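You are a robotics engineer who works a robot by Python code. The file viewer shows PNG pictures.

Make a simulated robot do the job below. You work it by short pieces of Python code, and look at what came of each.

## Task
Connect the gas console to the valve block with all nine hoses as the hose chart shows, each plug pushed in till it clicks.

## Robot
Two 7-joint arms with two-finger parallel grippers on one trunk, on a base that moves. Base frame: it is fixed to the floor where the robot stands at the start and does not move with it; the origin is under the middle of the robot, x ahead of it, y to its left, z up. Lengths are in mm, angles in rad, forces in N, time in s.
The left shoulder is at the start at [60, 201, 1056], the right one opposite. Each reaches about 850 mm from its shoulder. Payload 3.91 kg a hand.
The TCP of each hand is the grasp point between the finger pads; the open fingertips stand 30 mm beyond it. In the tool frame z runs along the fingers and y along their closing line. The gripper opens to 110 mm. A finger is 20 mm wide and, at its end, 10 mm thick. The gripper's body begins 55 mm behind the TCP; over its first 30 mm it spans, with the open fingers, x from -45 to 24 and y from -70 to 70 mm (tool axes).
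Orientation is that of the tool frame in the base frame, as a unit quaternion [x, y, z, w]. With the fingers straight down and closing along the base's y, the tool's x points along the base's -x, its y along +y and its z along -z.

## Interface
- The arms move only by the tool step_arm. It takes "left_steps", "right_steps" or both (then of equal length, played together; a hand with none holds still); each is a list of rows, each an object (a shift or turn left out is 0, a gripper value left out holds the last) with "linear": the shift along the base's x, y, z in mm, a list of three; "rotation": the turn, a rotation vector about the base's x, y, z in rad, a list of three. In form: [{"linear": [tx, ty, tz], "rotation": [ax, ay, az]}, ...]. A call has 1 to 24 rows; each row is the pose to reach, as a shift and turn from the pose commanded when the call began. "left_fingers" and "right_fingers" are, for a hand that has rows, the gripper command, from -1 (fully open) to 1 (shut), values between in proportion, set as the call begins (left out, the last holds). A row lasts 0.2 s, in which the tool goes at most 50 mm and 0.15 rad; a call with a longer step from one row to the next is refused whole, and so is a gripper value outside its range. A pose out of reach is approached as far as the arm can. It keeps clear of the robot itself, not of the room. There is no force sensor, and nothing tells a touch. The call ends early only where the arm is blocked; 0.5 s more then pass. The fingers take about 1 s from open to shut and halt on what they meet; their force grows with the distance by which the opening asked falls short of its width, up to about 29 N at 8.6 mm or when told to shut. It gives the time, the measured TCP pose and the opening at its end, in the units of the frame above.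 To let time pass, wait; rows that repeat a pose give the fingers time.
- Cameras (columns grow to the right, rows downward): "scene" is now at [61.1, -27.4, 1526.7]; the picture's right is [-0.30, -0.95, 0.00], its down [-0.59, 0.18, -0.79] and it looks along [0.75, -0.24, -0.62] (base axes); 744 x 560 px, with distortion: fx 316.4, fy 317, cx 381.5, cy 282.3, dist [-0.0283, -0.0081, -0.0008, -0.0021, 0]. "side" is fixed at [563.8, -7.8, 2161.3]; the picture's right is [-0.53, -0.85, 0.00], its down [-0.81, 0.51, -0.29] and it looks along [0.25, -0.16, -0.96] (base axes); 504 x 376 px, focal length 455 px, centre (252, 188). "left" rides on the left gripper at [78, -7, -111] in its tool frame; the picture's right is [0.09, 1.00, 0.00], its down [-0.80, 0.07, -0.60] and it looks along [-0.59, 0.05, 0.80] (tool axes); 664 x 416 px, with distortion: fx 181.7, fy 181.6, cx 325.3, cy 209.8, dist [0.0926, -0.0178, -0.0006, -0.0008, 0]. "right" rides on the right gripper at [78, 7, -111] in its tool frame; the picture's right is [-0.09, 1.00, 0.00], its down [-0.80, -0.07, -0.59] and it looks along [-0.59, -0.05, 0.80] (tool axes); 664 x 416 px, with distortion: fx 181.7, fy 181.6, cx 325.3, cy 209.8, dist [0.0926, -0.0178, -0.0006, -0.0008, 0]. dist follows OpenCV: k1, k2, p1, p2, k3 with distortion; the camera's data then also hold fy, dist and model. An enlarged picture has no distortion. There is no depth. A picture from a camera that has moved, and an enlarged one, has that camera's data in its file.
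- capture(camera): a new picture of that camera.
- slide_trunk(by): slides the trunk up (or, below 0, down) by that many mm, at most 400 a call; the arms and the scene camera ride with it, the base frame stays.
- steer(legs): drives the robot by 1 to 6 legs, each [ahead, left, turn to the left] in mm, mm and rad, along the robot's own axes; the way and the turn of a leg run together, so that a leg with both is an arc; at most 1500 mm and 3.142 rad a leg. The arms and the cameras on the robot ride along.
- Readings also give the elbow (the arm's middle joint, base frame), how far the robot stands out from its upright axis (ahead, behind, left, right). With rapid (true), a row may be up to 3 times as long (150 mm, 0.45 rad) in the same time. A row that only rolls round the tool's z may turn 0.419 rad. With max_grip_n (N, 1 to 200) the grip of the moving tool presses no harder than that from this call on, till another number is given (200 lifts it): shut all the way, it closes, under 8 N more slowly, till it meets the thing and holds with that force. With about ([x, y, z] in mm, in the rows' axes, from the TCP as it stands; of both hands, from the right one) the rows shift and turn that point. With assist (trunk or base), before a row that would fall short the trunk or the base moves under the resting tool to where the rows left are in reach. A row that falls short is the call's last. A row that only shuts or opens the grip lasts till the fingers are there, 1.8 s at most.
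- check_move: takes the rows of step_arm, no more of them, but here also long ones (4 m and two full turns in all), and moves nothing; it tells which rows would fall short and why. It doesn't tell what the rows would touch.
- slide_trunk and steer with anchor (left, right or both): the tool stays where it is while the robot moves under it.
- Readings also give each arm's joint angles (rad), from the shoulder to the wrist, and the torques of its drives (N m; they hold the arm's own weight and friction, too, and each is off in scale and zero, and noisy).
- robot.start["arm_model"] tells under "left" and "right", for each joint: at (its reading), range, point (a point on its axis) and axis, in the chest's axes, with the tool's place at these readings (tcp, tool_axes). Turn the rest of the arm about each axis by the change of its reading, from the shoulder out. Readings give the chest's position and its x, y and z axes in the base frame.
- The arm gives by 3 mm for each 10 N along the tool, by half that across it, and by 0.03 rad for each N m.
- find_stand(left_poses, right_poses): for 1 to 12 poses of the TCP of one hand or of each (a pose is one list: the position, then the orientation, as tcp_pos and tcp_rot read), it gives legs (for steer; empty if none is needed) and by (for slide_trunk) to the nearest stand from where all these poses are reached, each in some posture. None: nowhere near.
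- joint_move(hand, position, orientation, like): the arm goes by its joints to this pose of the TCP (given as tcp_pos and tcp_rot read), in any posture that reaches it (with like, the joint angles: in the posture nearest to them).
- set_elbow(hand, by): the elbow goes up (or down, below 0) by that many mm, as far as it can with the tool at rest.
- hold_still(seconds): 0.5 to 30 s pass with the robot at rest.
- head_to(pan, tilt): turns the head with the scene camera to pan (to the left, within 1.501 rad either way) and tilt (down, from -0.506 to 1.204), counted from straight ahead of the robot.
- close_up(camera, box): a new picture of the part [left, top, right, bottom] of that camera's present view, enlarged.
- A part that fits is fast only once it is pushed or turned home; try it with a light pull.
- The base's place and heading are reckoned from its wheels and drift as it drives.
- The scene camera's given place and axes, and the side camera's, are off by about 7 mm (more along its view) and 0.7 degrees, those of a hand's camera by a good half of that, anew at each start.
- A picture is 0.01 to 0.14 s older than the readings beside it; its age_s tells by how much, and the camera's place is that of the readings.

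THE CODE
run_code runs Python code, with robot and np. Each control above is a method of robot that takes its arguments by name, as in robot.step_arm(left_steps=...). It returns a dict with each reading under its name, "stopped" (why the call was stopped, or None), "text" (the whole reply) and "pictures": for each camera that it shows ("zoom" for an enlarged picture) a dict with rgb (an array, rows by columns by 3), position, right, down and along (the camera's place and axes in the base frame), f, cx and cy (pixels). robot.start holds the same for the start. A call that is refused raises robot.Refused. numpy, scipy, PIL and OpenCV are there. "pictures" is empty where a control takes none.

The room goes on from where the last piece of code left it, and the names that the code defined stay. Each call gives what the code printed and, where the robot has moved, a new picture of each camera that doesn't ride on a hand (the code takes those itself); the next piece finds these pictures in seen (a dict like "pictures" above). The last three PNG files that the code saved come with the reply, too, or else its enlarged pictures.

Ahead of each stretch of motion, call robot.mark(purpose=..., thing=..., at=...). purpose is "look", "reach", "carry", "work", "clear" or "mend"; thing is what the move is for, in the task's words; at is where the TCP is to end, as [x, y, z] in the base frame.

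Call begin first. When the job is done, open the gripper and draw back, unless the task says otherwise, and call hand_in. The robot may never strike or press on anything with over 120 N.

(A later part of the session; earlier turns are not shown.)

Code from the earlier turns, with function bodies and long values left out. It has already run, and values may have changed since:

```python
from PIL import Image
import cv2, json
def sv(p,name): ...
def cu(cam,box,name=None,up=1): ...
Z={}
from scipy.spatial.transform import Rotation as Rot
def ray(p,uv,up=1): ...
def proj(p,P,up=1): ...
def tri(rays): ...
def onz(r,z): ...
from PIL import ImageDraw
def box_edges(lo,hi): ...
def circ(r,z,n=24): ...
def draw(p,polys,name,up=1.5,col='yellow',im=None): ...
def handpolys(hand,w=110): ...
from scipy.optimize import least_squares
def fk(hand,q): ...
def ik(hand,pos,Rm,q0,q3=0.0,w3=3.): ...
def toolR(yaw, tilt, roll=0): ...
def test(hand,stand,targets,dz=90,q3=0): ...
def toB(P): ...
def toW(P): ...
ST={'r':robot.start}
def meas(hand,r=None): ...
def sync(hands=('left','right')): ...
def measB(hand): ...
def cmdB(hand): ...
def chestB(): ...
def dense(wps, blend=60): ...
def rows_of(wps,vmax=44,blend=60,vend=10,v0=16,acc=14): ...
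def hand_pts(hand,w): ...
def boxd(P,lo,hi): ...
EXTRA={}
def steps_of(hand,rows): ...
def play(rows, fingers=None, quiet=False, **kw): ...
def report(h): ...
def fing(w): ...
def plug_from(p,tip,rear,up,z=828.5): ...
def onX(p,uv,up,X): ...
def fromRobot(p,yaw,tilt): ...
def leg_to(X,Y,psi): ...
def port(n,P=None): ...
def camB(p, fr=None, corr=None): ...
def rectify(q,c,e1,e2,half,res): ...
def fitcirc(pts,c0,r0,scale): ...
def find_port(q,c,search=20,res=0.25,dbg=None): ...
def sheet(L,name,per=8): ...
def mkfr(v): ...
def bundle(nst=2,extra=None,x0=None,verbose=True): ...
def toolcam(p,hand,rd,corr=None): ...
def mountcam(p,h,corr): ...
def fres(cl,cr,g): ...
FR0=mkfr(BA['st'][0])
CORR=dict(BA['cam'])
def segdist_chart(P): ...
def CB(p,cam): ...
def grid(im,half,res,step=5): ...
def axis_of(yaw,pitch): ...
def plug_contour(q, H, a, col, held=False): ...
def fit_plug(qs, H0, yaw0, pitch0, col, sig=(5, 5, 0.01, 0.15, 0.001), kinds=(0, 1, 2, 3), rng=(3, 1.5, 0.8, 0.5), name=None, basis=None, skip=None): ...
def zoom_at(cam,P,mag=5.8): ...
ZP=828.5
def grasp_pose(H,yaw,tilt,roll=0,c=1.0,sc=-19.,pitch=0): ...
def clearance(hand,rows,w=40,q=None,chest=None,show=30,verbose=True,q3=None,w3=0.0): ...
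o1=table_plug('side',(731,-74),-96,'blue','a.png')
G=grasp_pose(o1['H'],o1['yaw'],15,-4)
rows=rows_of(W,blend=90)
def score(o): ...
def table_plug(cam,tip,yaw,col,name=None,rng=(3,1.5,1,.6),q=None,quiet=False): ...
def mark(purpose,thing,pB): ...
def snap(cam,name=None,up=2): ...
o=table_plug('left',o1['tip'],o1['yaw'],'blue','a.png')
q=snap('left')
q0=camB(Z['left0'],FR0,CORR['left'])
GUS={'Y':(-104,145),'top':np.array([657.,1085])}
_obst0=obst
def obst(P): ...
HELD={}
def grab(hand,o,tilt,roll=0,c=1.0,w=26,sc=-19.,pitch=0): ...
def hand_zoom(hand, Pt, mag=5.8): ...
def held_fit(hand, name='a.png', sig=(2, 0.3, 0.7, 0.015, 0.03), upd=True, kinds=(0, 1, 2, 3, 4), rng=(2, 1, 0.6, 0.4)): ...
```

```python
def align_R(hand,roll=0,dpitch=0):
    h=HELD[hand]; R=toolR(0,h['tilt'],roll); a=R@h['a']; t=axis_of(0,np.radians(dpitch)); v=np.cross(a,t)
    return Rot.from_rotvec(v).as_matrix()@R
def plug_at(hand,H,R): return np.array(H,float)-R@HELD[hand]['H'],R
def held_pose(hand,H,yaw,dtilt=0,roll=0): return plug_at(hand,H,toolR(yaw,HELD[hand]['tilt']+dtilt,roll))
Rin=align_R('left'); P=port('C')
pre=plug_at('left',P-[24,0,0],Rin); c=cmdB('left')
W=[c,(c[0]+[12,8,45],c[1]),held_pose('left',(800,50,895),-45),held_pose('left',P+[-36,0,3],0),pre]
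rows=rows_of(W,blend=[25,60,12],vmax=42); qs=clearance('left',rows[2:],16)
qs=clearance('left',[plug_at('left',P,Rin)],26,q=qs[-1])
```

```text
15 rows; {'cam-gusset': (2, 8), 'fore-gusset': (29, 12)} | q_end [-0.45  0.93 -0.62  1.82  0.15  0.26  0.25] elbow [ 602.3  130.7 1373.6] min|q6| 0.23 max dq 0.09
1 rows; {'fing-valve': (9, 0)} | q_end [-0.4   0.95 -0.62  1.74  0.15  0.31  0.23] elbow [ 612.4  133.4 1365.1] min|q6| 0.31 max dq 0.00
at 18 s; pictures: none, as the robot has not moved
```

```python
W=[c,(c[0]+[14,4,45],c[1]),held_pose('left',(812,10,895),-40),held_pose('left',P+[-30,-30,5],0),pre]
rows=rows_of(W,blend=[25,60,20],vmax=42); qs=clearance('left',rows[2:],16)
mark('carry','blue oxygen hose to valve block port C',pre[0])
r=play({'left':rows})
q=snap('left'); f=held_fit('left')
```

```text
15 rows; {} | q_end [-0.44  0.93 -0.61  1.82  0.12  0.26  0.28] elbow [ 603.2  133.1 1374. ] min|q6| 0.26 max dq 0.10
left t 22.0 tcpB [808.8 109.9 905.1] err [-0.9 -0.1  0.1] roterr(mrad) [ 1.7 -0.4 -3.2] w 15.6 q [-0.43  0.92 -0.61  1.83  0.08  0.26  0.31] elbowB [ 597.8  139.5 1372.1] chest z 1143.7
held: dH [ 0.7  0.  -0.1] dtip [ 0.7 -0.   0.1] yaw -0.3 pitch 0.6 [{0: (14, 0.12), 1: (1, -0.28), 2: (19, -0.06), 3: (13, 0.01), 4: (8, -0.06)}]
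at 23 s; pictures: scene, side, left.png, a.png
```

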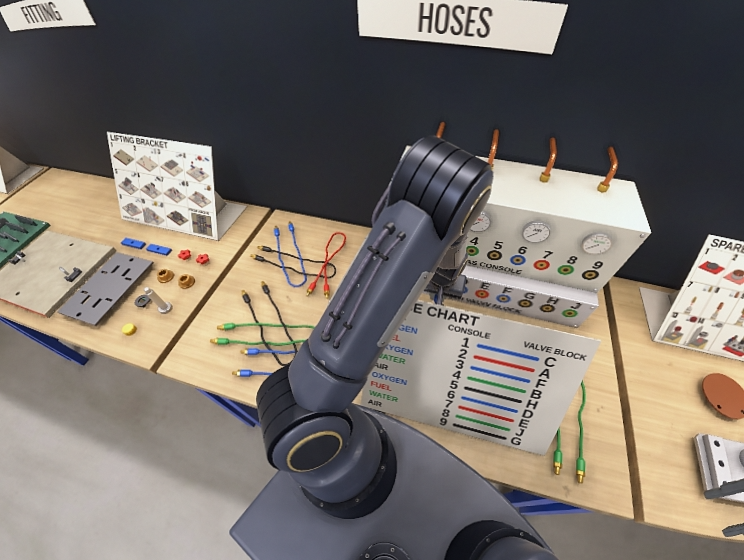

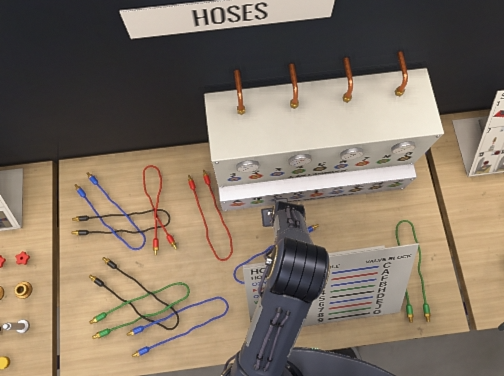

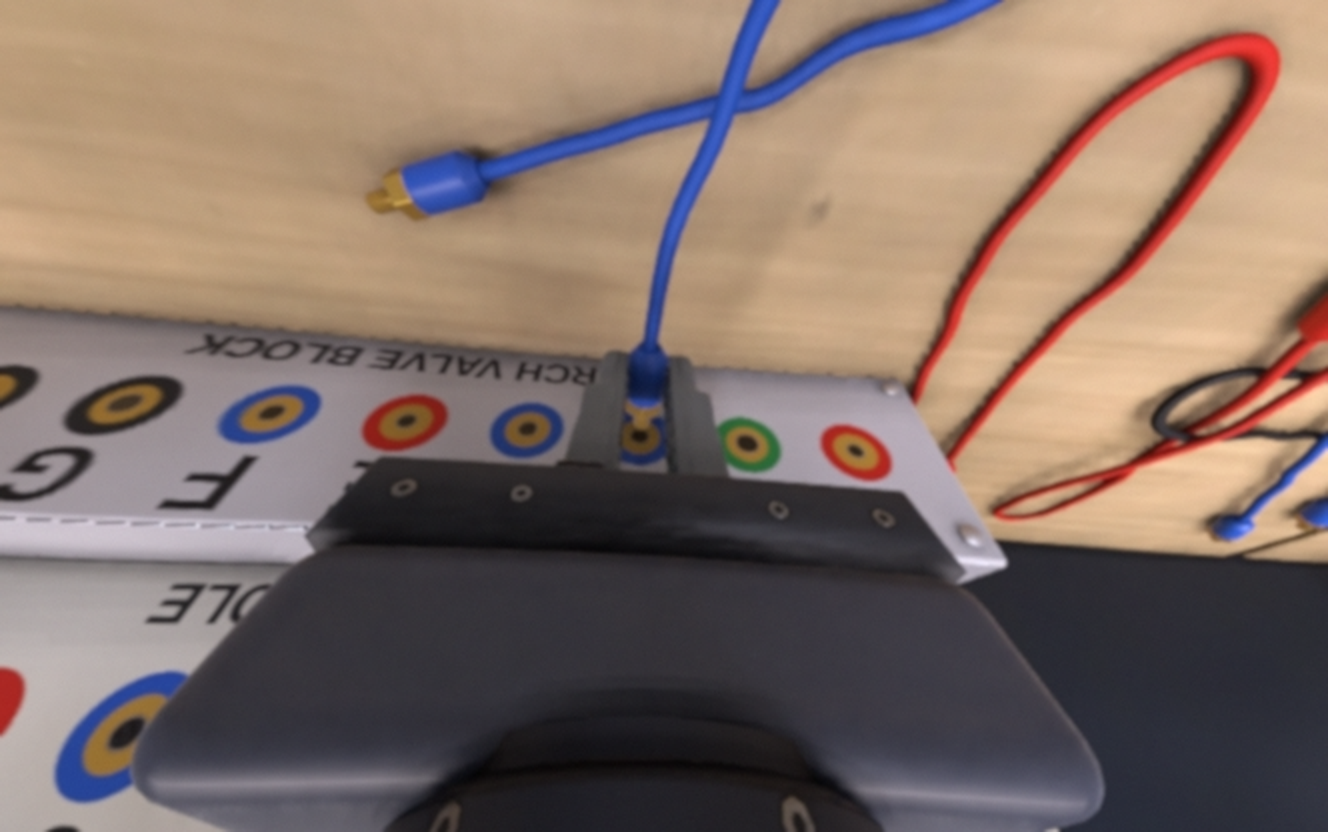

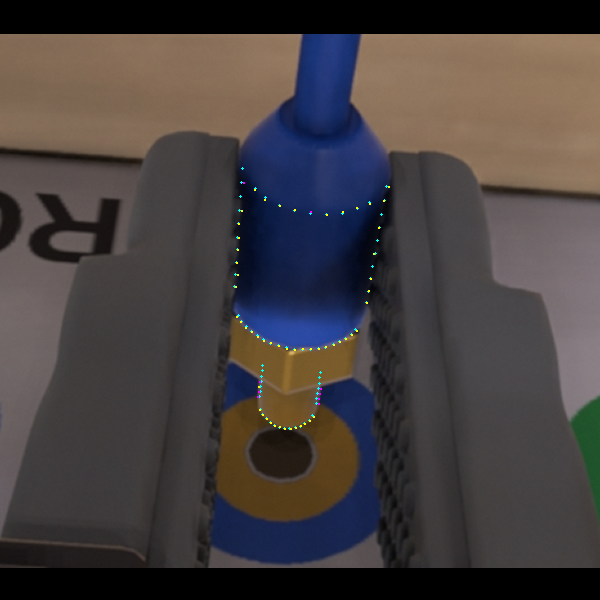

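```python
def toolcam_in_bench(z,hand,p,R):
    q=mountcam(z,hand,CORR[hand]); return camB(q,{'R':R.T,'t':-R.T@p})
LOCS=[]
def locate(hand,names,name='b.png',search=6,minn=45):
    p0,R0=cmdB(hand); p0=p0+BIAS[hand]
    full=robot.capture(camera=hand)['pictures'][hand]; qf=toolcam_in_bench(full,hand,p0,R0); Hh,W=full['rgb'].shape[:2]
    obs=[]; dbg=[]
    for n in names:
        c=port(n); uv=proj(qf,c+np.array([[0,a,b] for a in(-27,27) for b in (-27,27)])); m=uv.mean(0)
        if not(15<m[0]<W-15 and 15<m[1]<Hh-15): continue
        k=min(5.8,W/np.ptp(uv[:,0]),Hh/np.ptp(uv[:,1])); w,h=W/k/2,Hh/k/2; m=np.clip(m,[w,h],[W-w,Hh-h])
        z=cu(hand,[int(round(m[0]-w)),int(round(m[1]-h)),int(round(m[0]+w)),int(round(m[1]+h))])
        d=find_port(toolcam_in_bench(z,hand,p0,R0),c,search=search,res=0.2,dbg=dbg)
        if d and d['n']>=minn: obs.append((n,z,d))
    if dbg and name: sheet(dbg,name)
    piv=p0+R0@np.array([0,0,30.])
    def pose(x):
        dR=Rot.from_rotvec(x[3:]*1e-3).as_matrix(); return piv+x[:3]+dR@(p0-piv),dR@R0
    def f(x):
        p,R=pose(x); E=[]
        for n,z,d in obs:
            o,dv=ray(toolcam_in_bench(z,hand,p,R),d['uv']); c=port(n); v=c-o; e=np.cross(dv,v)
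            E.append(e/(0.08*np.linalg.norm(v)/170*max(1,(110/d['n'])**1.5)))
        return np.r_[np.concatenate(E),x/np.array([3,3,3,6,6,8])]
    s=least_squares(f,np.zeros(6),loss='soft_l1'); p,R=pose(s.x); sd=np.sqrt(np.diag(np.linalg.inv(s.jac.T@s.jac)))
    print('locate',[(n,d['n'],round(float(np.linalg.norm(s.fun[3*i:3*i+3])),1)) for i,(n,z,d) in enumerate(obs)],'true-cmd',s.x+np.r_[BIAS[hand],0,0,0],'sd',sd.round(2))
    LOCS.append((hand,cmdB(hand),measB(hand),(p,R)))
    return p,R
BIAS={'left':np.zeros(3),'right':np.zeros(3)}
pt,Rt=locate('left','ABCDEFG45')
h=HELD['left']; print('H-port',pt+Rt@h['H']-P,'tip-port',pt+Rt@(h['H']+14*h['a'])-P,'axis',(Rt@h['a']).round(3).tolist())
```

```text
locate [('A', 144, 0.1), ('B', 130, 0.3), ('C', 89, 1.3), ('D', 144, 0.4), ('E', 144, 0.1), ('F', 144, 0.0), ('G', 144, 0.1)] true-cmd [-1.7  0.5  0.8  2.9 -0.2 -1.5] sd [0.1 0.1 0.3 0.6 6.  0.8]
H-port [-25.2   0.3   0.6] tip-port [-11.2   0.2   0.8] axis [1.0, -0.012, 0.015]
at 23 s; pictures: b.png
```

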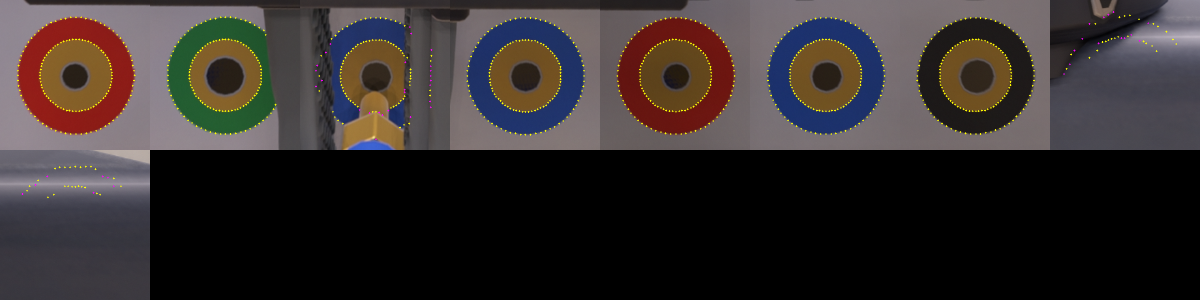

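```python
def jac(hand):
    c,Rc=chestB(); q=np.array(ST['r'][hand+'_joint angles']); p,R,_=fk(hand,q); g=p+R@np.array([0,0,24.]); J=[]
    for i in range(7):
        q2=q.copy(); q2[i]+=1e-4; p2,R2,_=fk(hand,q2); J.append(Rc@(p2+R2@np.array([0,0,24.])-g)/1e-4/1000)
    return np.array(J)
def force(hand,tau0):
    dt=np.array(ST['r'][hand+'_joint torques'])-tau0; w=1/np.array([.6,.8,.5,.4,.1,.1,.1])
    return np.linalg.lstsq(jac(hand)*w[:,None],dt*w,rcond=None)[0]
h=HELD['left']; BIAS['left']=pt-cmdB('left')[0]
tau0=np.array(ST['r']['left_joint torques'])
pc,Rc_=cmdB('left'); err=pt+Rt@(h['H']+14*h['a'])-P
def at_depth(s): # hex face at s from the panel face (negative: outside)
    return pc+np.array([s+14-err[0],-err[1],-err[2]]),Rc_
mark('work','push blue plug into port C',at_depth(0)[0])
r=play({'left':[at_depth(s) for s in (-21,-17,-14,-11,-8,-6)]})
print('F',force('left',tau0))
f=held_fit('left',upd=False,kinds=(0,2,4)); p2,R2=locate('left','ABDEF',name=None)
Rn=toolR(0,15); print('H-port',p2+R2@Rn.T@f['H']-P)
```

```text
left t 24.3 tcpB [825.8 109.9 905.3] err [-3.1  0.1  1.1] roterr(mrad) [ 1.3  1.5 -3.2] w 15.6 q [-0.4   0.94 -0.59  1.76  0.08  0.3   0.3 ] elbowB [ 610.1  140.4 1368.7] chest z 1143.6
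F [ 2.8 -0.2 -1.3]
held: dH [ 0.9  0.1 -0.1] dtip [0.9 0.1 0.2] yaw -0.1 pitch 1.2 [{0: (16, 0.04), 2: (19, -0.04), 4: (7, -0.0)}]
locate [('A', 144, 0.1), ('B', 144, 0.2), ('D', 144, 0.2), ('E', 144, 0.0), ('F', 144, 0.1)] true-cmd [-3.4  0.6  0.5  3.1  0.  -1.8] sd [0.1 0.1 0.2 0.8 6.  1. ]
H-port [-7.5  0.3 -0.6]
at 24 s; pictures: scene, side, a.png
```

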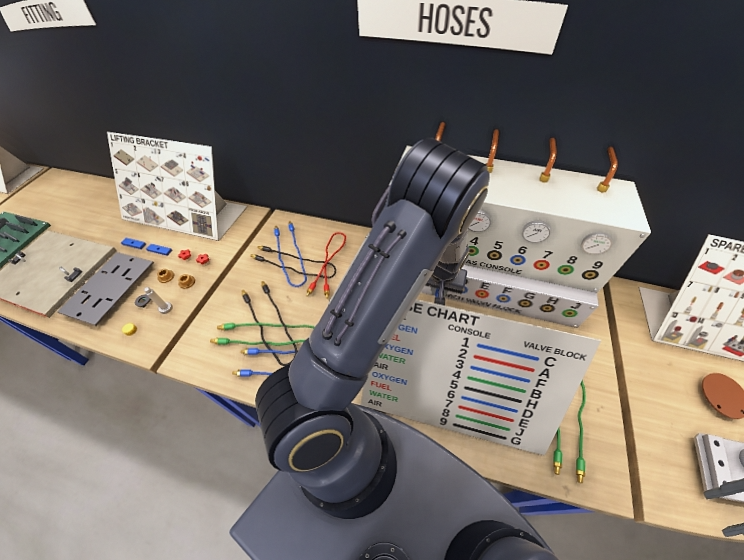

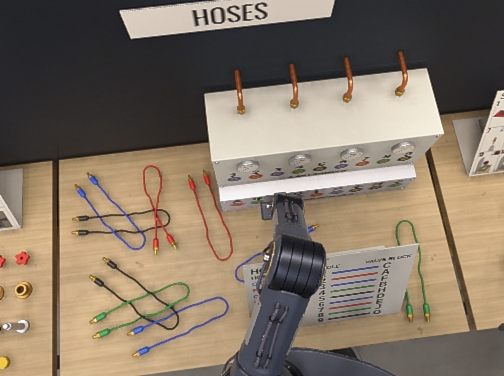

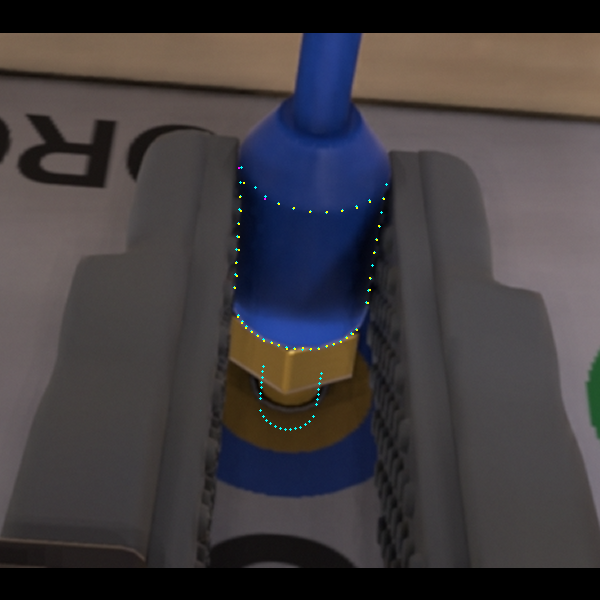

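```python
def state(hand,n,names,kinds=(0,2,4),name='a.png'):
    f=held_fit(hand,upd=False,kinds=kinds,name=name,sig=(4,.3,.7,.015,.05),rng=(3,1.5,.8,.4)); p2,R2=locate(hand,names,name=None,search=9)
    Rn=toolR(0,HELD[hand]['tilt']); e=p2+R2@Rn.T@f['H']-port(n); print('H-port',e,'F',force(hand,tau0)); return e
r=play({'left':[at_depth(s) for s in (-3,0,2,3.5)]})
e=state('left','C','ABDEF')
```

```text
left t 25.5 tcpB [833.4 109.7 904.5] err [-5.  -0.1  0.3] roterr(mrad) [ 3.3 10.3 -0.6] w 15.6 q [-0.38  0.95 -0.59  1.72  0.08  0.33  0.29] elbowB [ 609.7  137.3 1363.9] chest z 1143.6
held: dH [ 1.2  0.2 -0.3] dtip [1.2 0.2 0. ] yaw 0.1 pitch 1.4 [{0: (16, 0.03), 2: (19, -0.04), 4: (8, 0.02)}]
locate [('A', 144, 0.1), ('B', 144, 0.2), ('D', 144, 0.2), ('E', 144, 0.0), ('F', 144, 0.1)] true-cmd [-5.7  0.5  0.7  4.7 -0.  -1.7] sd [0.1 0.1 0.1 0.8 6.  0.9]
H-port [-0.1  0.3 -0.6] F [ 7.8  0.3 -1. ]
at 26 s; pictures: scene, side, a.png
```

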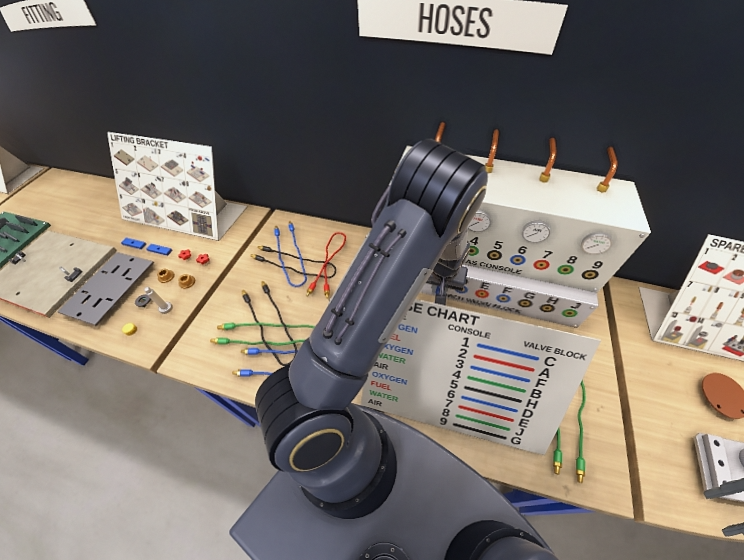

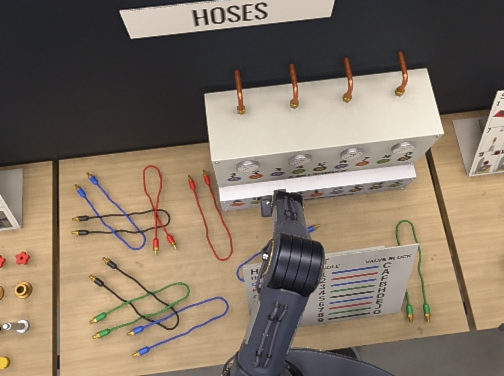

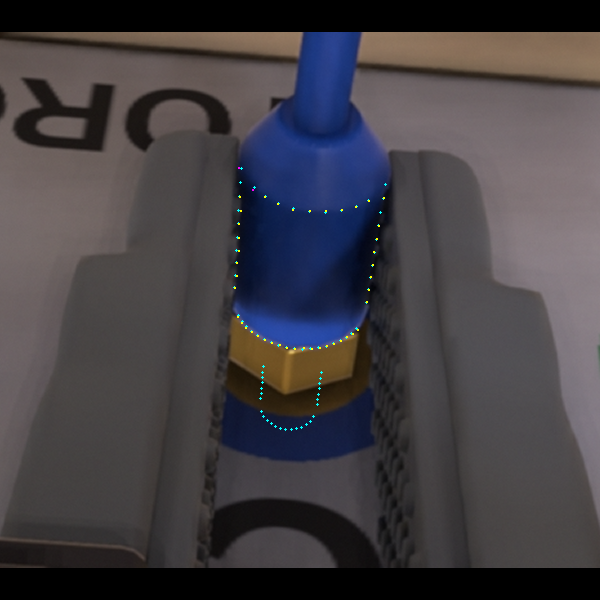

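```python
r=play({'left':[at_depth(s) for s in (5.5,7)]})
e=state('left','C','ABDEF')
```

```text
left t 26.3 tcpB [835.1 109.8 903.8] err [-6.8  0.  -0.4] roterr(mrad) [ 4.2 14.6  1.5] w 15.6 q [-0.38  0.95 -0.59  1.71  0.08  0.34  0.29] elbowB [ 616.6  141.2 1363.5] chest z 1143.6
held: dH [ 1.1  0.1 -0.2] dtip [1.  0.2 0.1] yaw 0.1 pitch 1.3 [{0: (18, 0.01), 2: (19, -0.03), 4: (8, 0.01)}]
locate [('A', 144, 0.0), ('B', 144, 0.1), ('D', 144, 0.1), ('E', 144, 0.0), ('F', 144, 0.1)] true-cmd [-8.2  0.5  0.7  5.3 -0.  -0.5] sd [0.1 0.1 0.1 0.8 6.  0.9]
H-port [ 0.8  0.3 -0.4] F [10.7  0.5 -0.4]
at 27 s; pictures: scene, side, a.png
```

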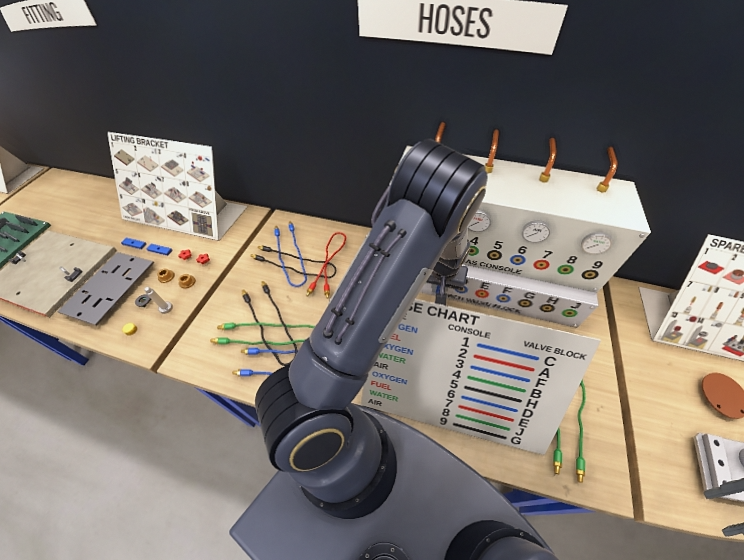

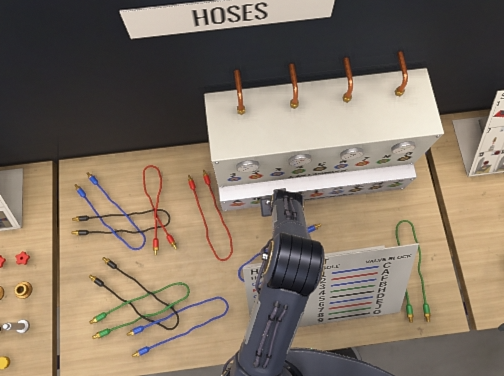

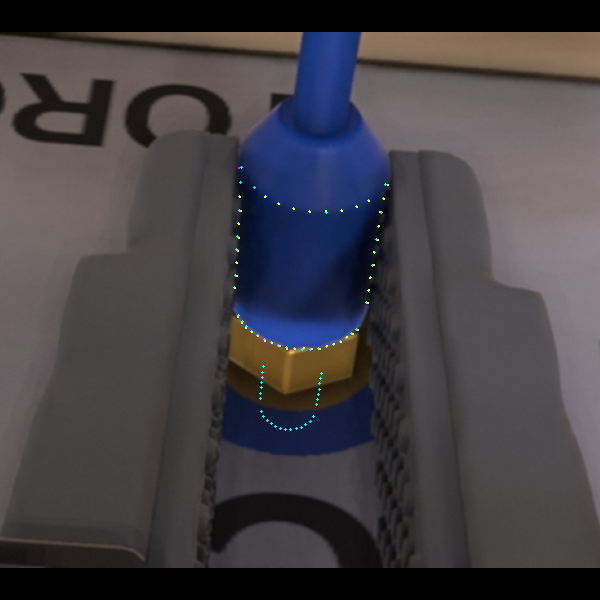

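```python
r=play({'left':[at_depth(s) for s in (9,10.5)]})
e=state('left','C','ABDEF')
```

```text
left t 27.2 tcpB [835.5 109.8 904.1] err [-9.9 -0.  -0.1] roterr(mrad) [ 2.1 24.5  1.7] w 15.6 q [-0.37  0.95 -0.58  1.7   0.08  0.35  0.29] elbowB [ 617.3  142.  1362.8] chest z 1142.9
held: dH [ 1.1  0.2 -0.3] dtip [1.1 0.2 0. ] yaw 0.2 pitch 1.3 [{0: (16, 0.02), 2: (19, -0.05), 4: (8, 0.02)}]
locate [('A', 107, 0.1), ('B', 115, 0.2), ('D', 114, 0.1), ('E', 117, 0.1)] true-cmd [-11.6   0.5   0.7   5.6  -0.    0.4] sd [0.1 0.1 0.1 1.2 6.  1.4]
H-port [ 1.   0.3 -0.5] F [16.2  2.2  1.9]
at 29 s; pictures: scene, side, a.png
```

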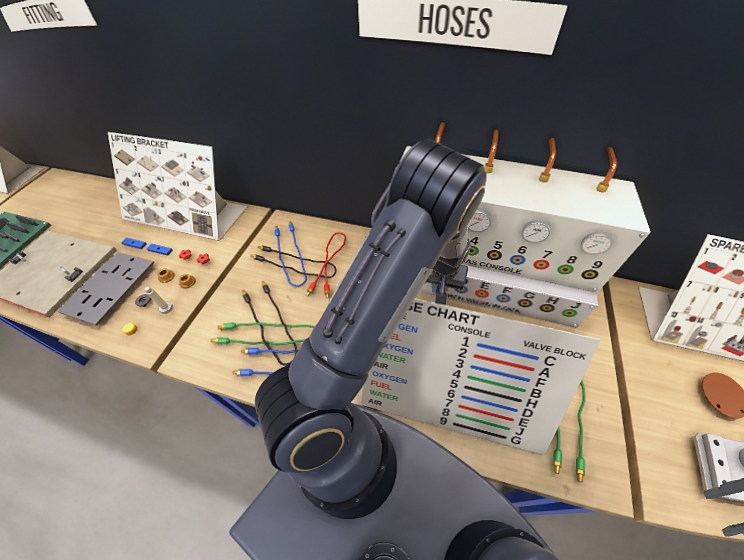

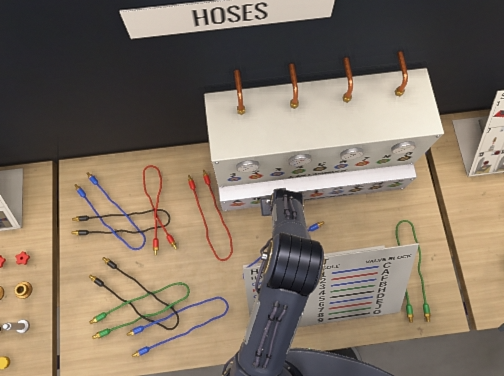

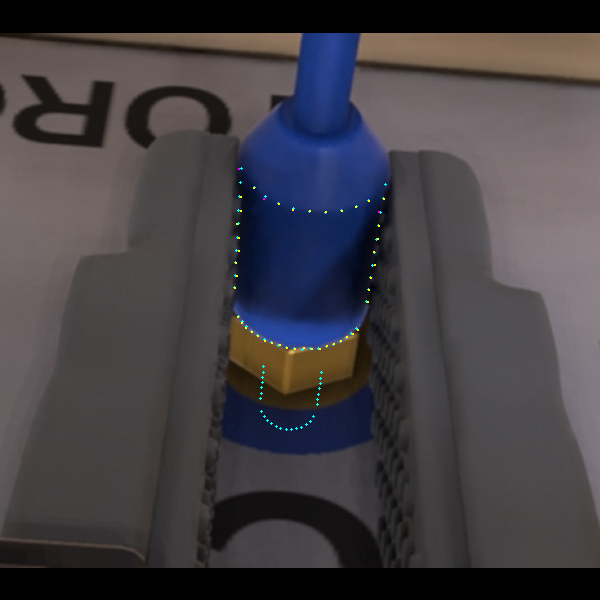

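```python
mark('work','light pull on blue plug in port C',at_depth(-4)[0])
r=play({'left':[at_depth(s) for s in (4,-1,-3.5)]})
e=state('left','C','ABDEF'); q=snap('left')
```

```text
left t 30.3 tcpB [834.7 109.9 903.3] err [ 3.3  0.  -0.9] roterr(mrad) [ 2.3 -4.3 -1.1] w 15.6 q [-0.39  0.94 -0.59  1.74  0.08  0.3   0.3 ] elbowB [ 612.   138.8 1367.5] chest z 1143.4
held: dH [ 1.1  0.1 -0.2] dtip [1.1 0.1 0.1] yaw 0.0 pitch 1.2 [{0: (14, 0.01), 2: (19, -0.05), 4: (8, 0.02)}]
locate [('A', 144, 0.2), ('B', 144, 0.2), ('D', 144, 0.2), ('E', 144, 0.1), ('F', 144, 0.1)] true-cmd [ 2.2  0.5  0.6  2.7  0.  -0.6] sd [0.1 0.1 0.1 0.8 6.  0.9]
H-port [ 0.7  0.2 -0.5] F [-3.1 -0.2  2.2]
at 30 s; pictures: scene, side, a.png, left.png
```

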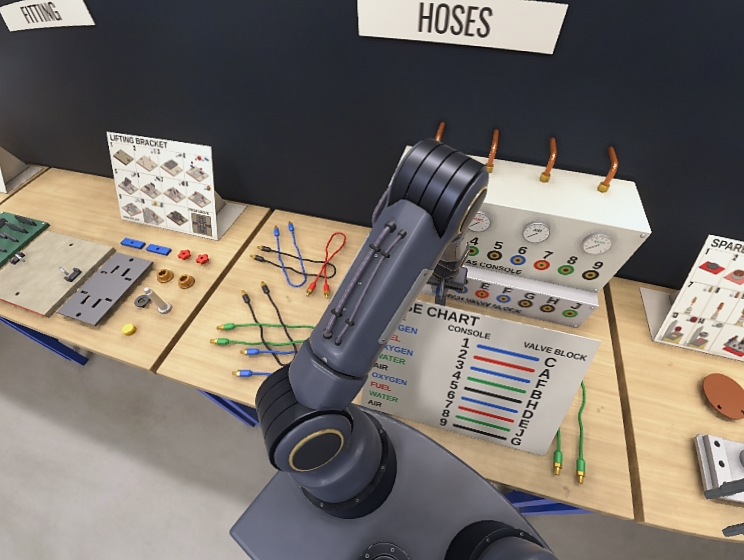

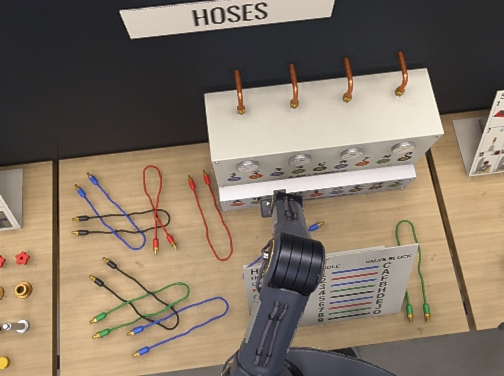

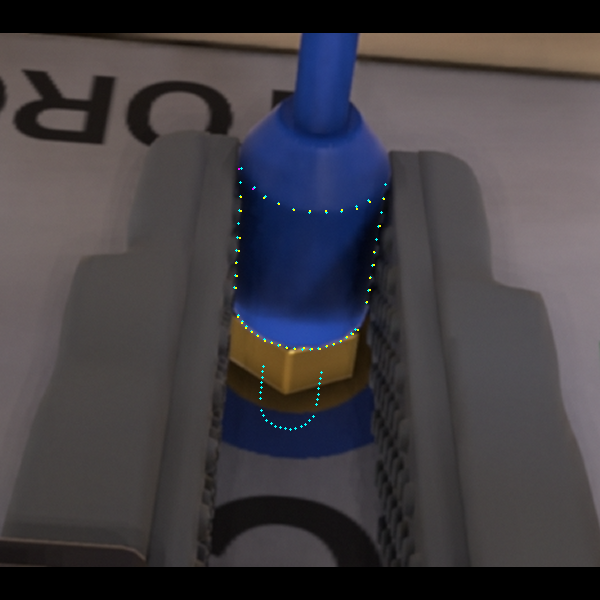

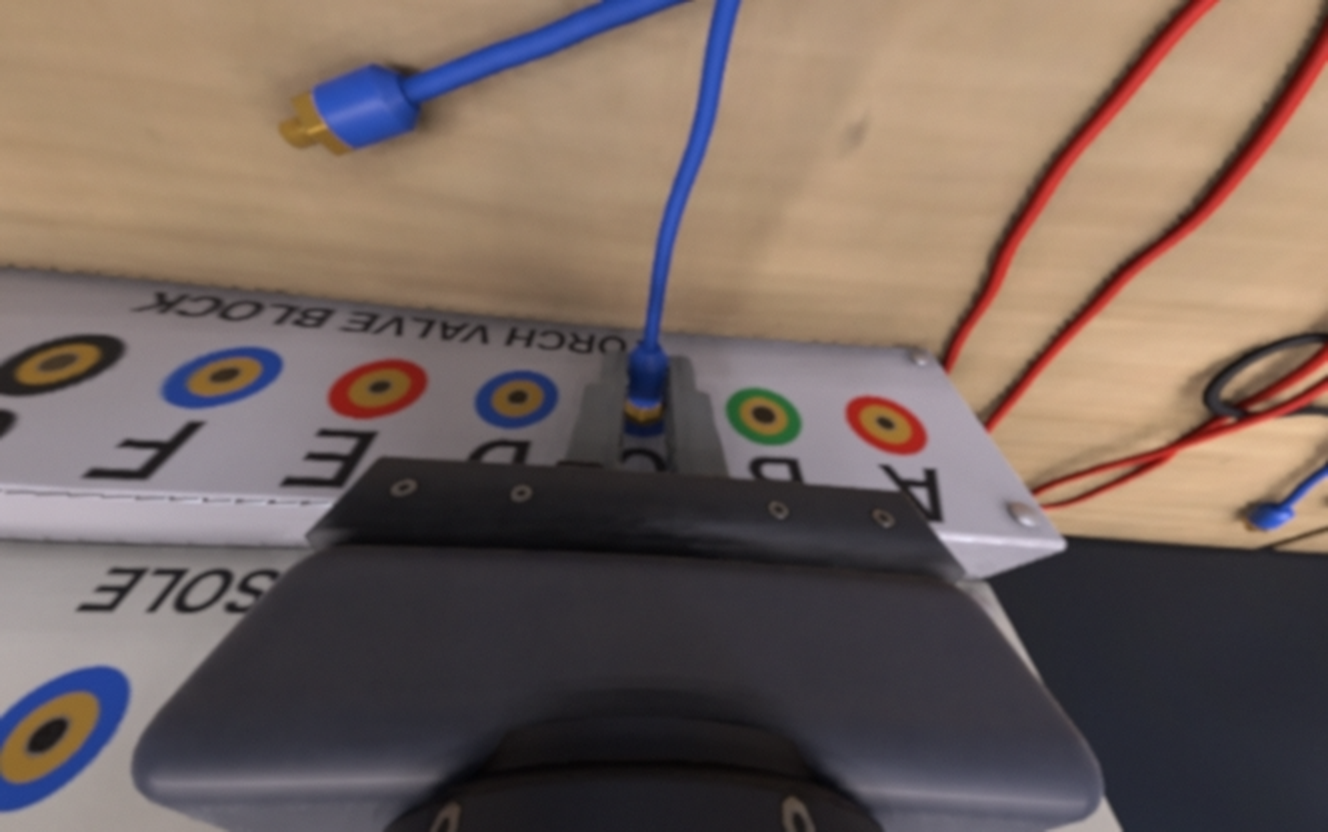

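```python
def ortho(name='map.png',X=(420,1080),Y=(-380,800),z=826,res=0.9,cam='side',mag=2.2):
    # top view: X up, Y left
    xs=np.arange(X[1],X[0],-res); ys=np.arange(Y[1],Y[0],-res); A,B=np.meshgrid(ys,xs)
    Pn=np.stack([B.ravel(),A.ravel(),np.full(A.size,z)],1)
    full=CB(robot.capture(camera=cam)['pictures'][cam],cam); Hh,W=full['rgb'].shape[:2]
    uv=proj(full,Pn); out=np.zeros(A.shape+(3,),np.uint8); w,h=int(W/mag),int(Hh/mag)
    lo=np.clip(uv.min(0),0,[W,Hh]); hi=np.clip(uv.max(0),0,[W,Hh])
    for x0 in np.arange(lo[0],hi[0],w-6):
        for y0 in np.arange(lo[1],hi[1],h-6):
            x0_=int(min(x0,W-w)); y0_=int(min(y0,Hh-h)); q=CB(cu(cam,[x0_,y0_,x0_+w,y0_+h]),cam)
            u=(proj(q,Pn)-0.5).astype(np.float32).reshape(A.shape+(2,)); hh,ww=q['rgb'].shape[:2]
            ok=(u[...,0]>1)&(u[...,0]<ww-2)&(u[...,1]>1)&(u[...,1]<hh-2)
            out[ok]=cv2.remap(q['rgb'],u[...,0],u[...,1],cv2.INTER_CUBIC)[ok]
    im=Image.fromarray(out); d=ImageDraw.Draw(im)
    for x in range(-500,1200,50):
        for y in range(-500,1000,50):
            u,v=(Y[1]-y)/res,(X[1]-x)/res; k=4 if x%100==0 and y%100==0 else 1
            d.line([(u-k,v),(u+k,v)],fill='white'); d.line([(u,v-k),(u,v+k)],fill='white')
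    for x in range(-500,1200,100): d.text((2,(X[1]-x)/res-5),str(x),fill='yellow')
    for y in range(-500,1000,100): d.text(((Y[1]-y)/res-8,2),str(y),fill='yellow')
    im.save(name)
ortho()
```

```text
at 30 s; pictures: map.png
```

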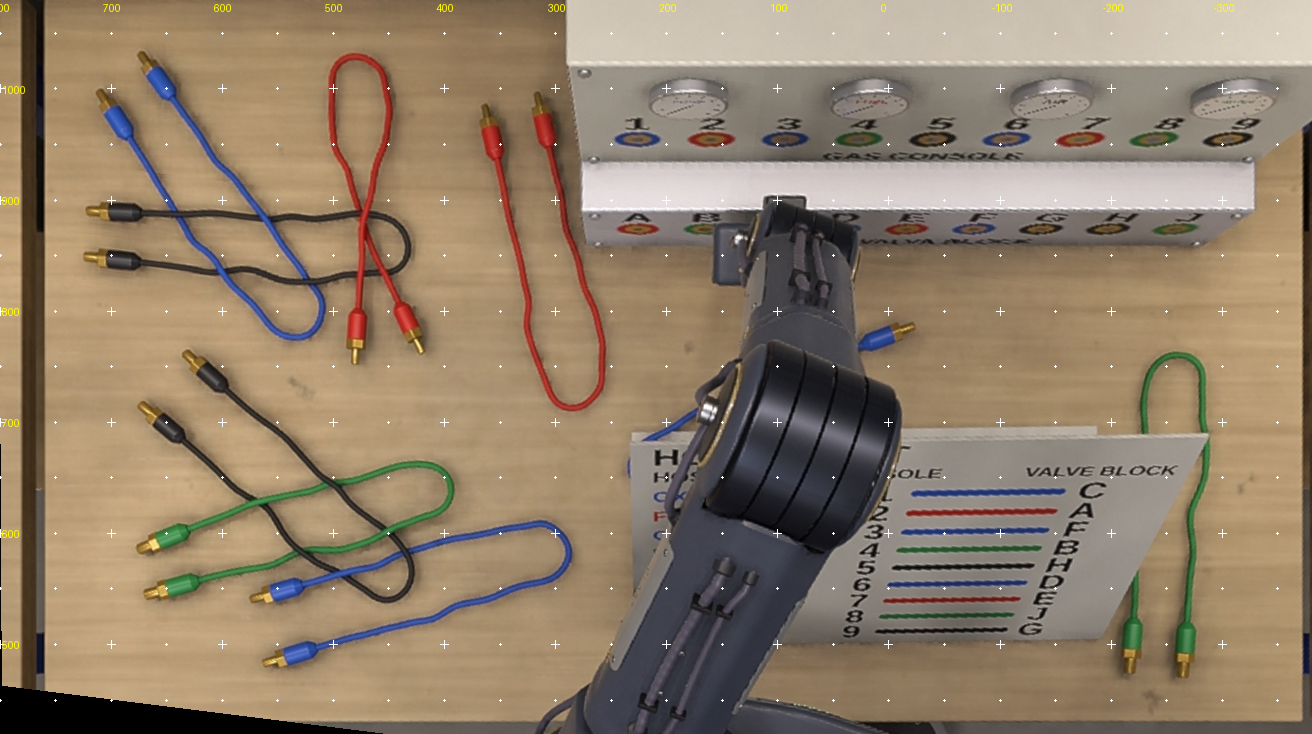

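```python
def release(hand,w=27):
    c=cmdB(hand); p,R=measB(hand)
    return play({hand:[(c[0]+[2.5,0,0],c[1])]},fingers={hand:fing(w)},quiet=True)
o=table_plug('side',(788,-24),-70,'blue','a.png')
G=grasp_pose(o['H'],o['yaw'],12); pre=(G[0]+[-3,8,50],G[1]); c=cmdB('left')
W=[(c[0]+[2.5,0,0],c[1]),(c[0]+[-10,0,42],c[1]),(np.array([805,50,945.]),toolR(-35,12)),pre]
rows=rows_of(W,blend=[18,40]); EXTRA['C']=([824,101,871],[860,119,888]); qs=clearance('left',rows+[G],27)
```

```text
side blue tip [787.  -22.2 828.5] yaw -69.4 [{0: (20, -0.09), 1: (14, 0.09), 2: (19, -0.0), 3: (13, -0.01)}]
14 rows; {'fing-valve': (13, 0), 'fing-table': (1, 13), 'fing-C': (4, 0), 'body-valve': (27, 13)} | q_end [-0.16  1.03 -0.14  1.69 -0.26  0.33 -0.55] elbow [ 658.7  170.8 1324.6] min|q6| 0.33 max dq 0.14
at 30 s; pictures: a.png
```

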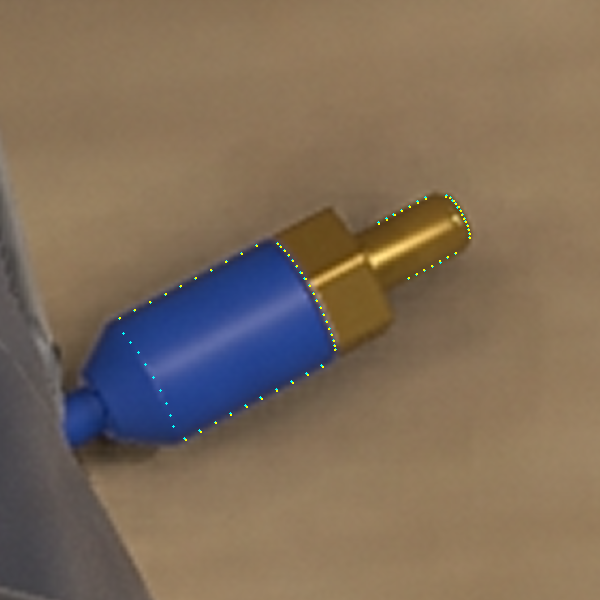

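```python
mark('clear','blue plug in port C',W[1][0]); release('left',30)
mark('reach','blue oxygen hose, free plug',G[0])
r=play({'left':rows})
o=table_plug('left',o['tip'],o['yaw'],'blue','a.png'); q=snap('left'); ortho(X=(560,980),Y=(-150,450),res=0.55,mag=3.5)
```

```text
left t 34.1 tcpB [769.7  20.7 903.1] err [-0.8 -0.8  0.4] roterr(mrad) [ 3.4 -1.7  0.3] w 29.5 q [-0.18  0.88 -0.13  1.75 -0.27  0.41 -0.54] elbowB [ 634.7  191.7 1362.4] chest z 1144.4
left blue tip [787.8 -23.2 828.5] yaw -69.7 [{0: (10, -0.21), 1: (14, 0.02), 2: (19, -0.05), 3: (13, -0.08)}]
at 34 s; pictures: scene, side, a.png, left.png, map.png
```

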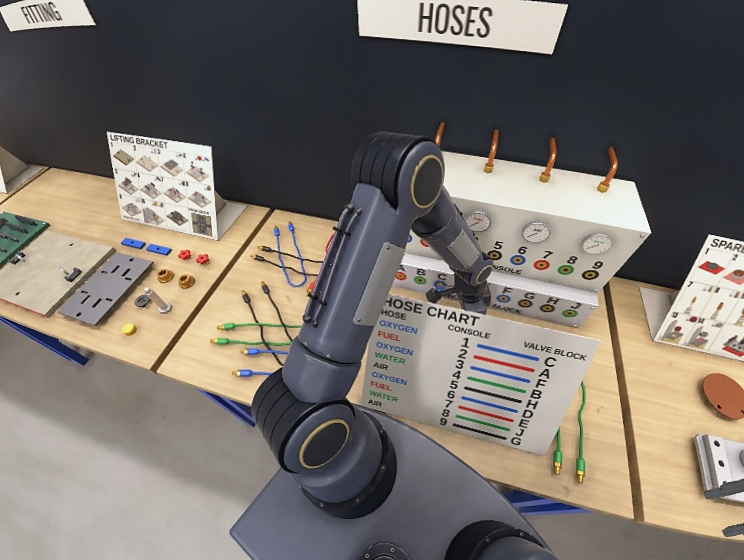

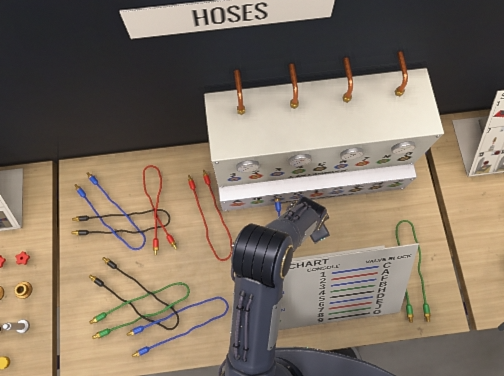

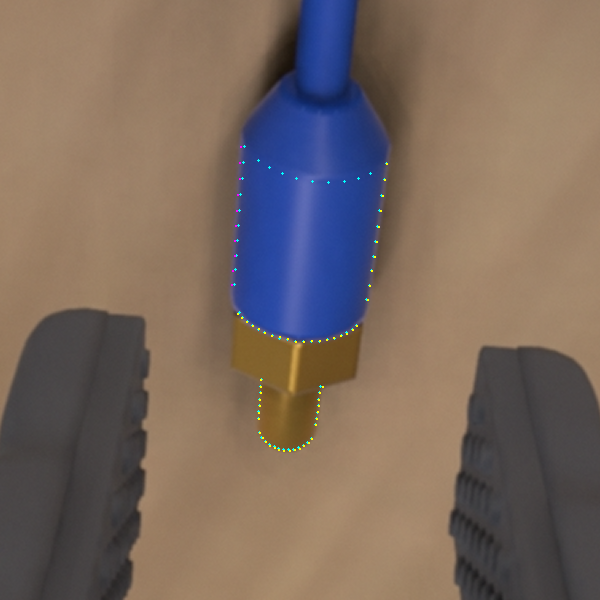

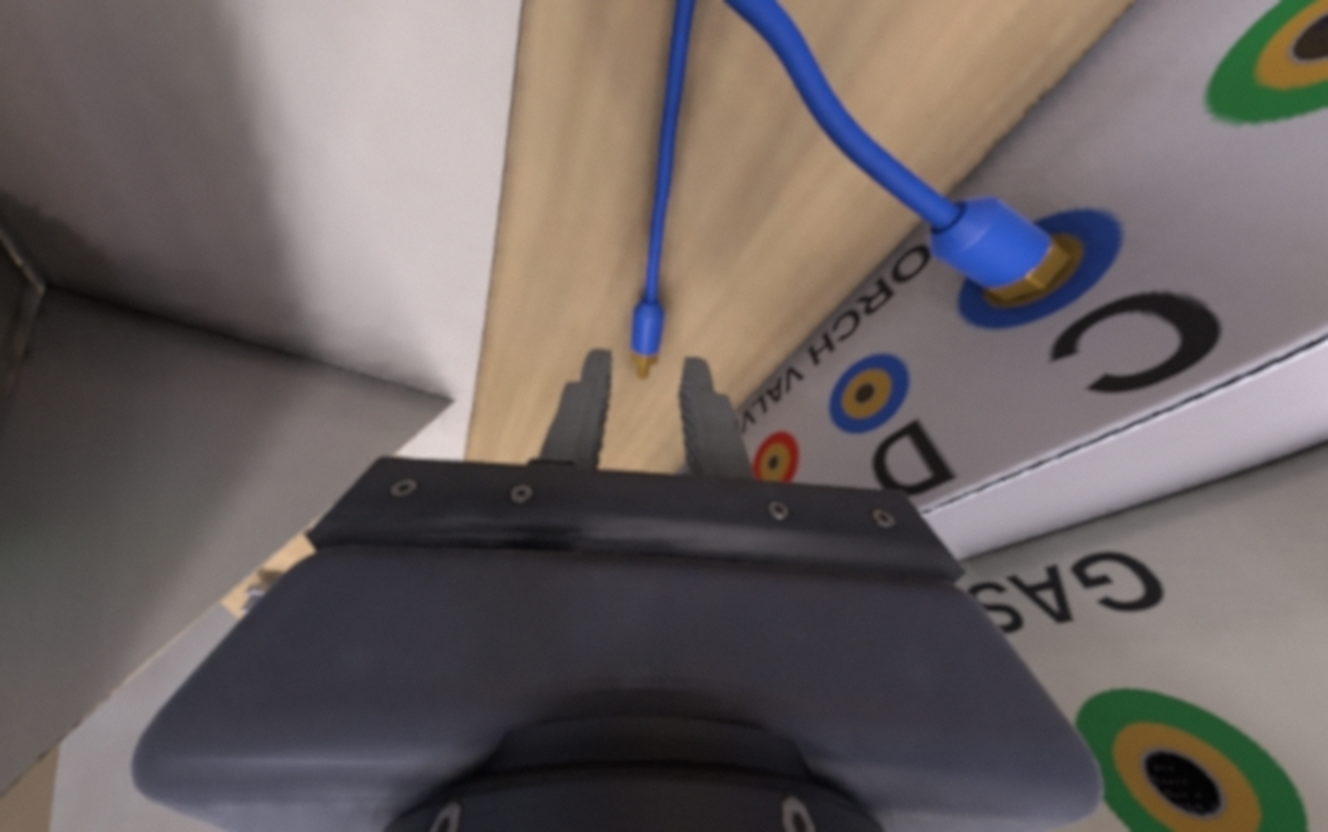

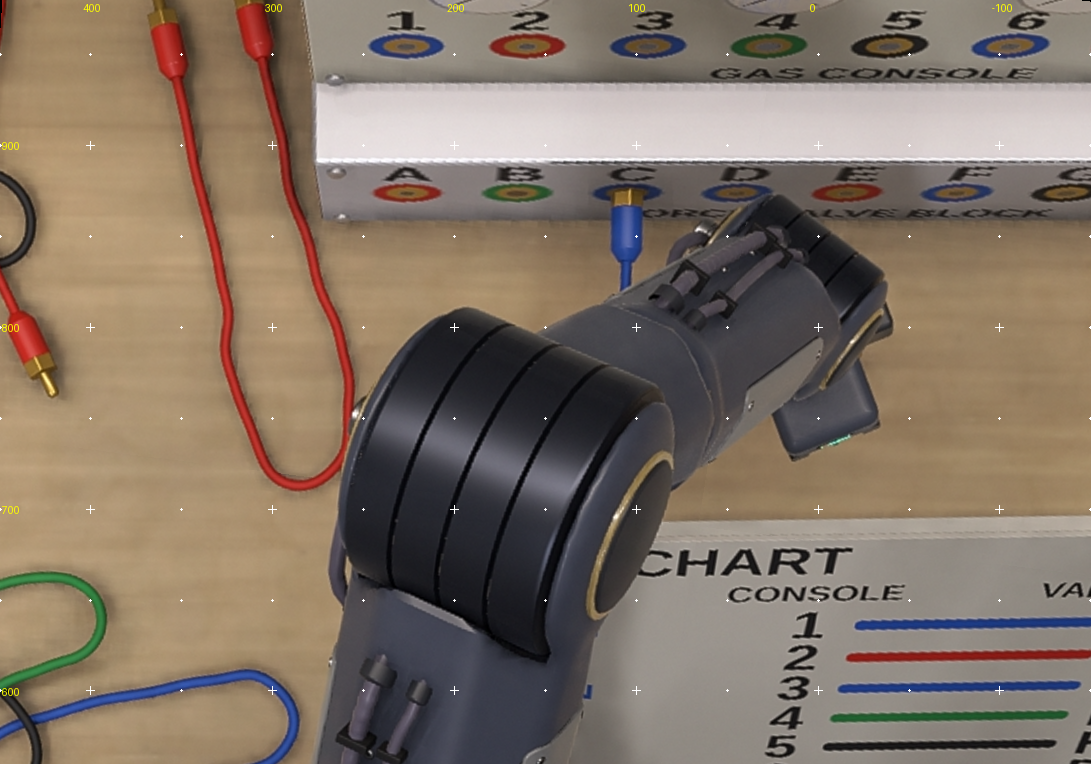

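```python
def onY(r_,Y): o_,d=r_; return o_+d*(Y-o_[1])/d[1]
print([onY(ray(q,uv,2),-104) for uv in [(452,400),(305,533),(110,690),(0,795)]])
grab('left',o,12)
c=cmdB('left'); park=grasp_pose(np.array([708,455,ZP+0.8]),92,12)
W=[c,(c[0]+[10,5,70],c[1]),held_pose('left',(830,110,935),-15),held_pose('left',(810,290,930),40),(park[0]+[8,-12,45],park[1]),park]
rows=rows_of(W,blend=[35,80,80,25],vmax=38,vend=7); qs=clearance('left',rows[1:],16)
```

```text
[array([ 685.8, -104. ,  824.1]), array([ 661. , -104. ,  920.8]), array([ 641.6, -104. ,  977.5]), array([ 635. , -104. , 1003.3])]
down err [ 0.8 -0.3 -0.2]
left t 36.0 tcpB [775.8  12.4 852.9] err [ 1.3 -0.2  0.2] roterr(mrad) [ 4.5 -0.7 -3.4] w 15.6 q [-0.16  1.02 -0.13  1.68 -0.28  0.33 -0.54] elbowB [ 661.7  172.6 1327.3] chest z 1144.4
29 rows; {'fing-table': (2, 28), 'body-valve': (30, 0), 'cam-chart': (28, 12), 'cam-gusset': (14, 11)} | q_end [ 0.16  0.85 -0.82  1.95  0.5   0.24  0.81] elbow [ 660.2  273.2 1339.7] min|q6| 0.24 max dq 0.11
at 36 s; pictures: scene, side
```

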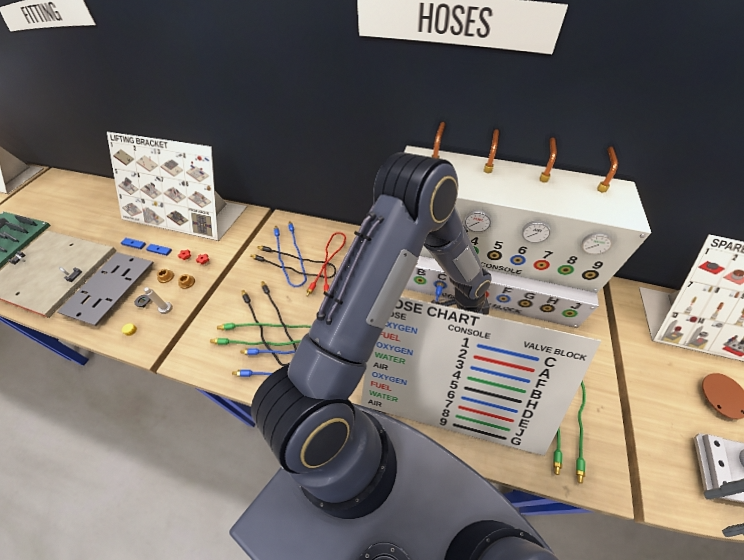

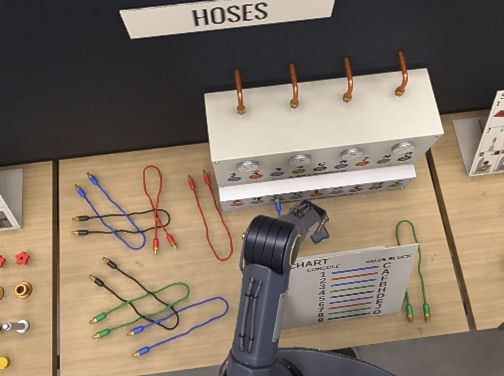

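```python
GUS['top']=np.array([628.,1038])
mark('carry','blue oxygen hose, free end out of the way of the other hoses',park[0])
r=play({'left':rows[:18]})
q=snap('left'); z=cu('scene',[300,215,480,350],'a.png',1.5); z=cu('side',[170,185,330,305],'b.png',2)
```

```text
left t 40.2 tcpB [794.  247.3 953.9] err [ 0.4 -0.2 -0.8] roterr(mrad) [-1.1  4.7  1.8] w 15.6 q [-0.38  0.71 -0.84  1.92  0.13  0.42  0.5 ] elbowB [ 579.1  192.8 1410.6] chest z 1143.9
at 40 s; pictures: scene, side, left.png, a.png, b.png
```

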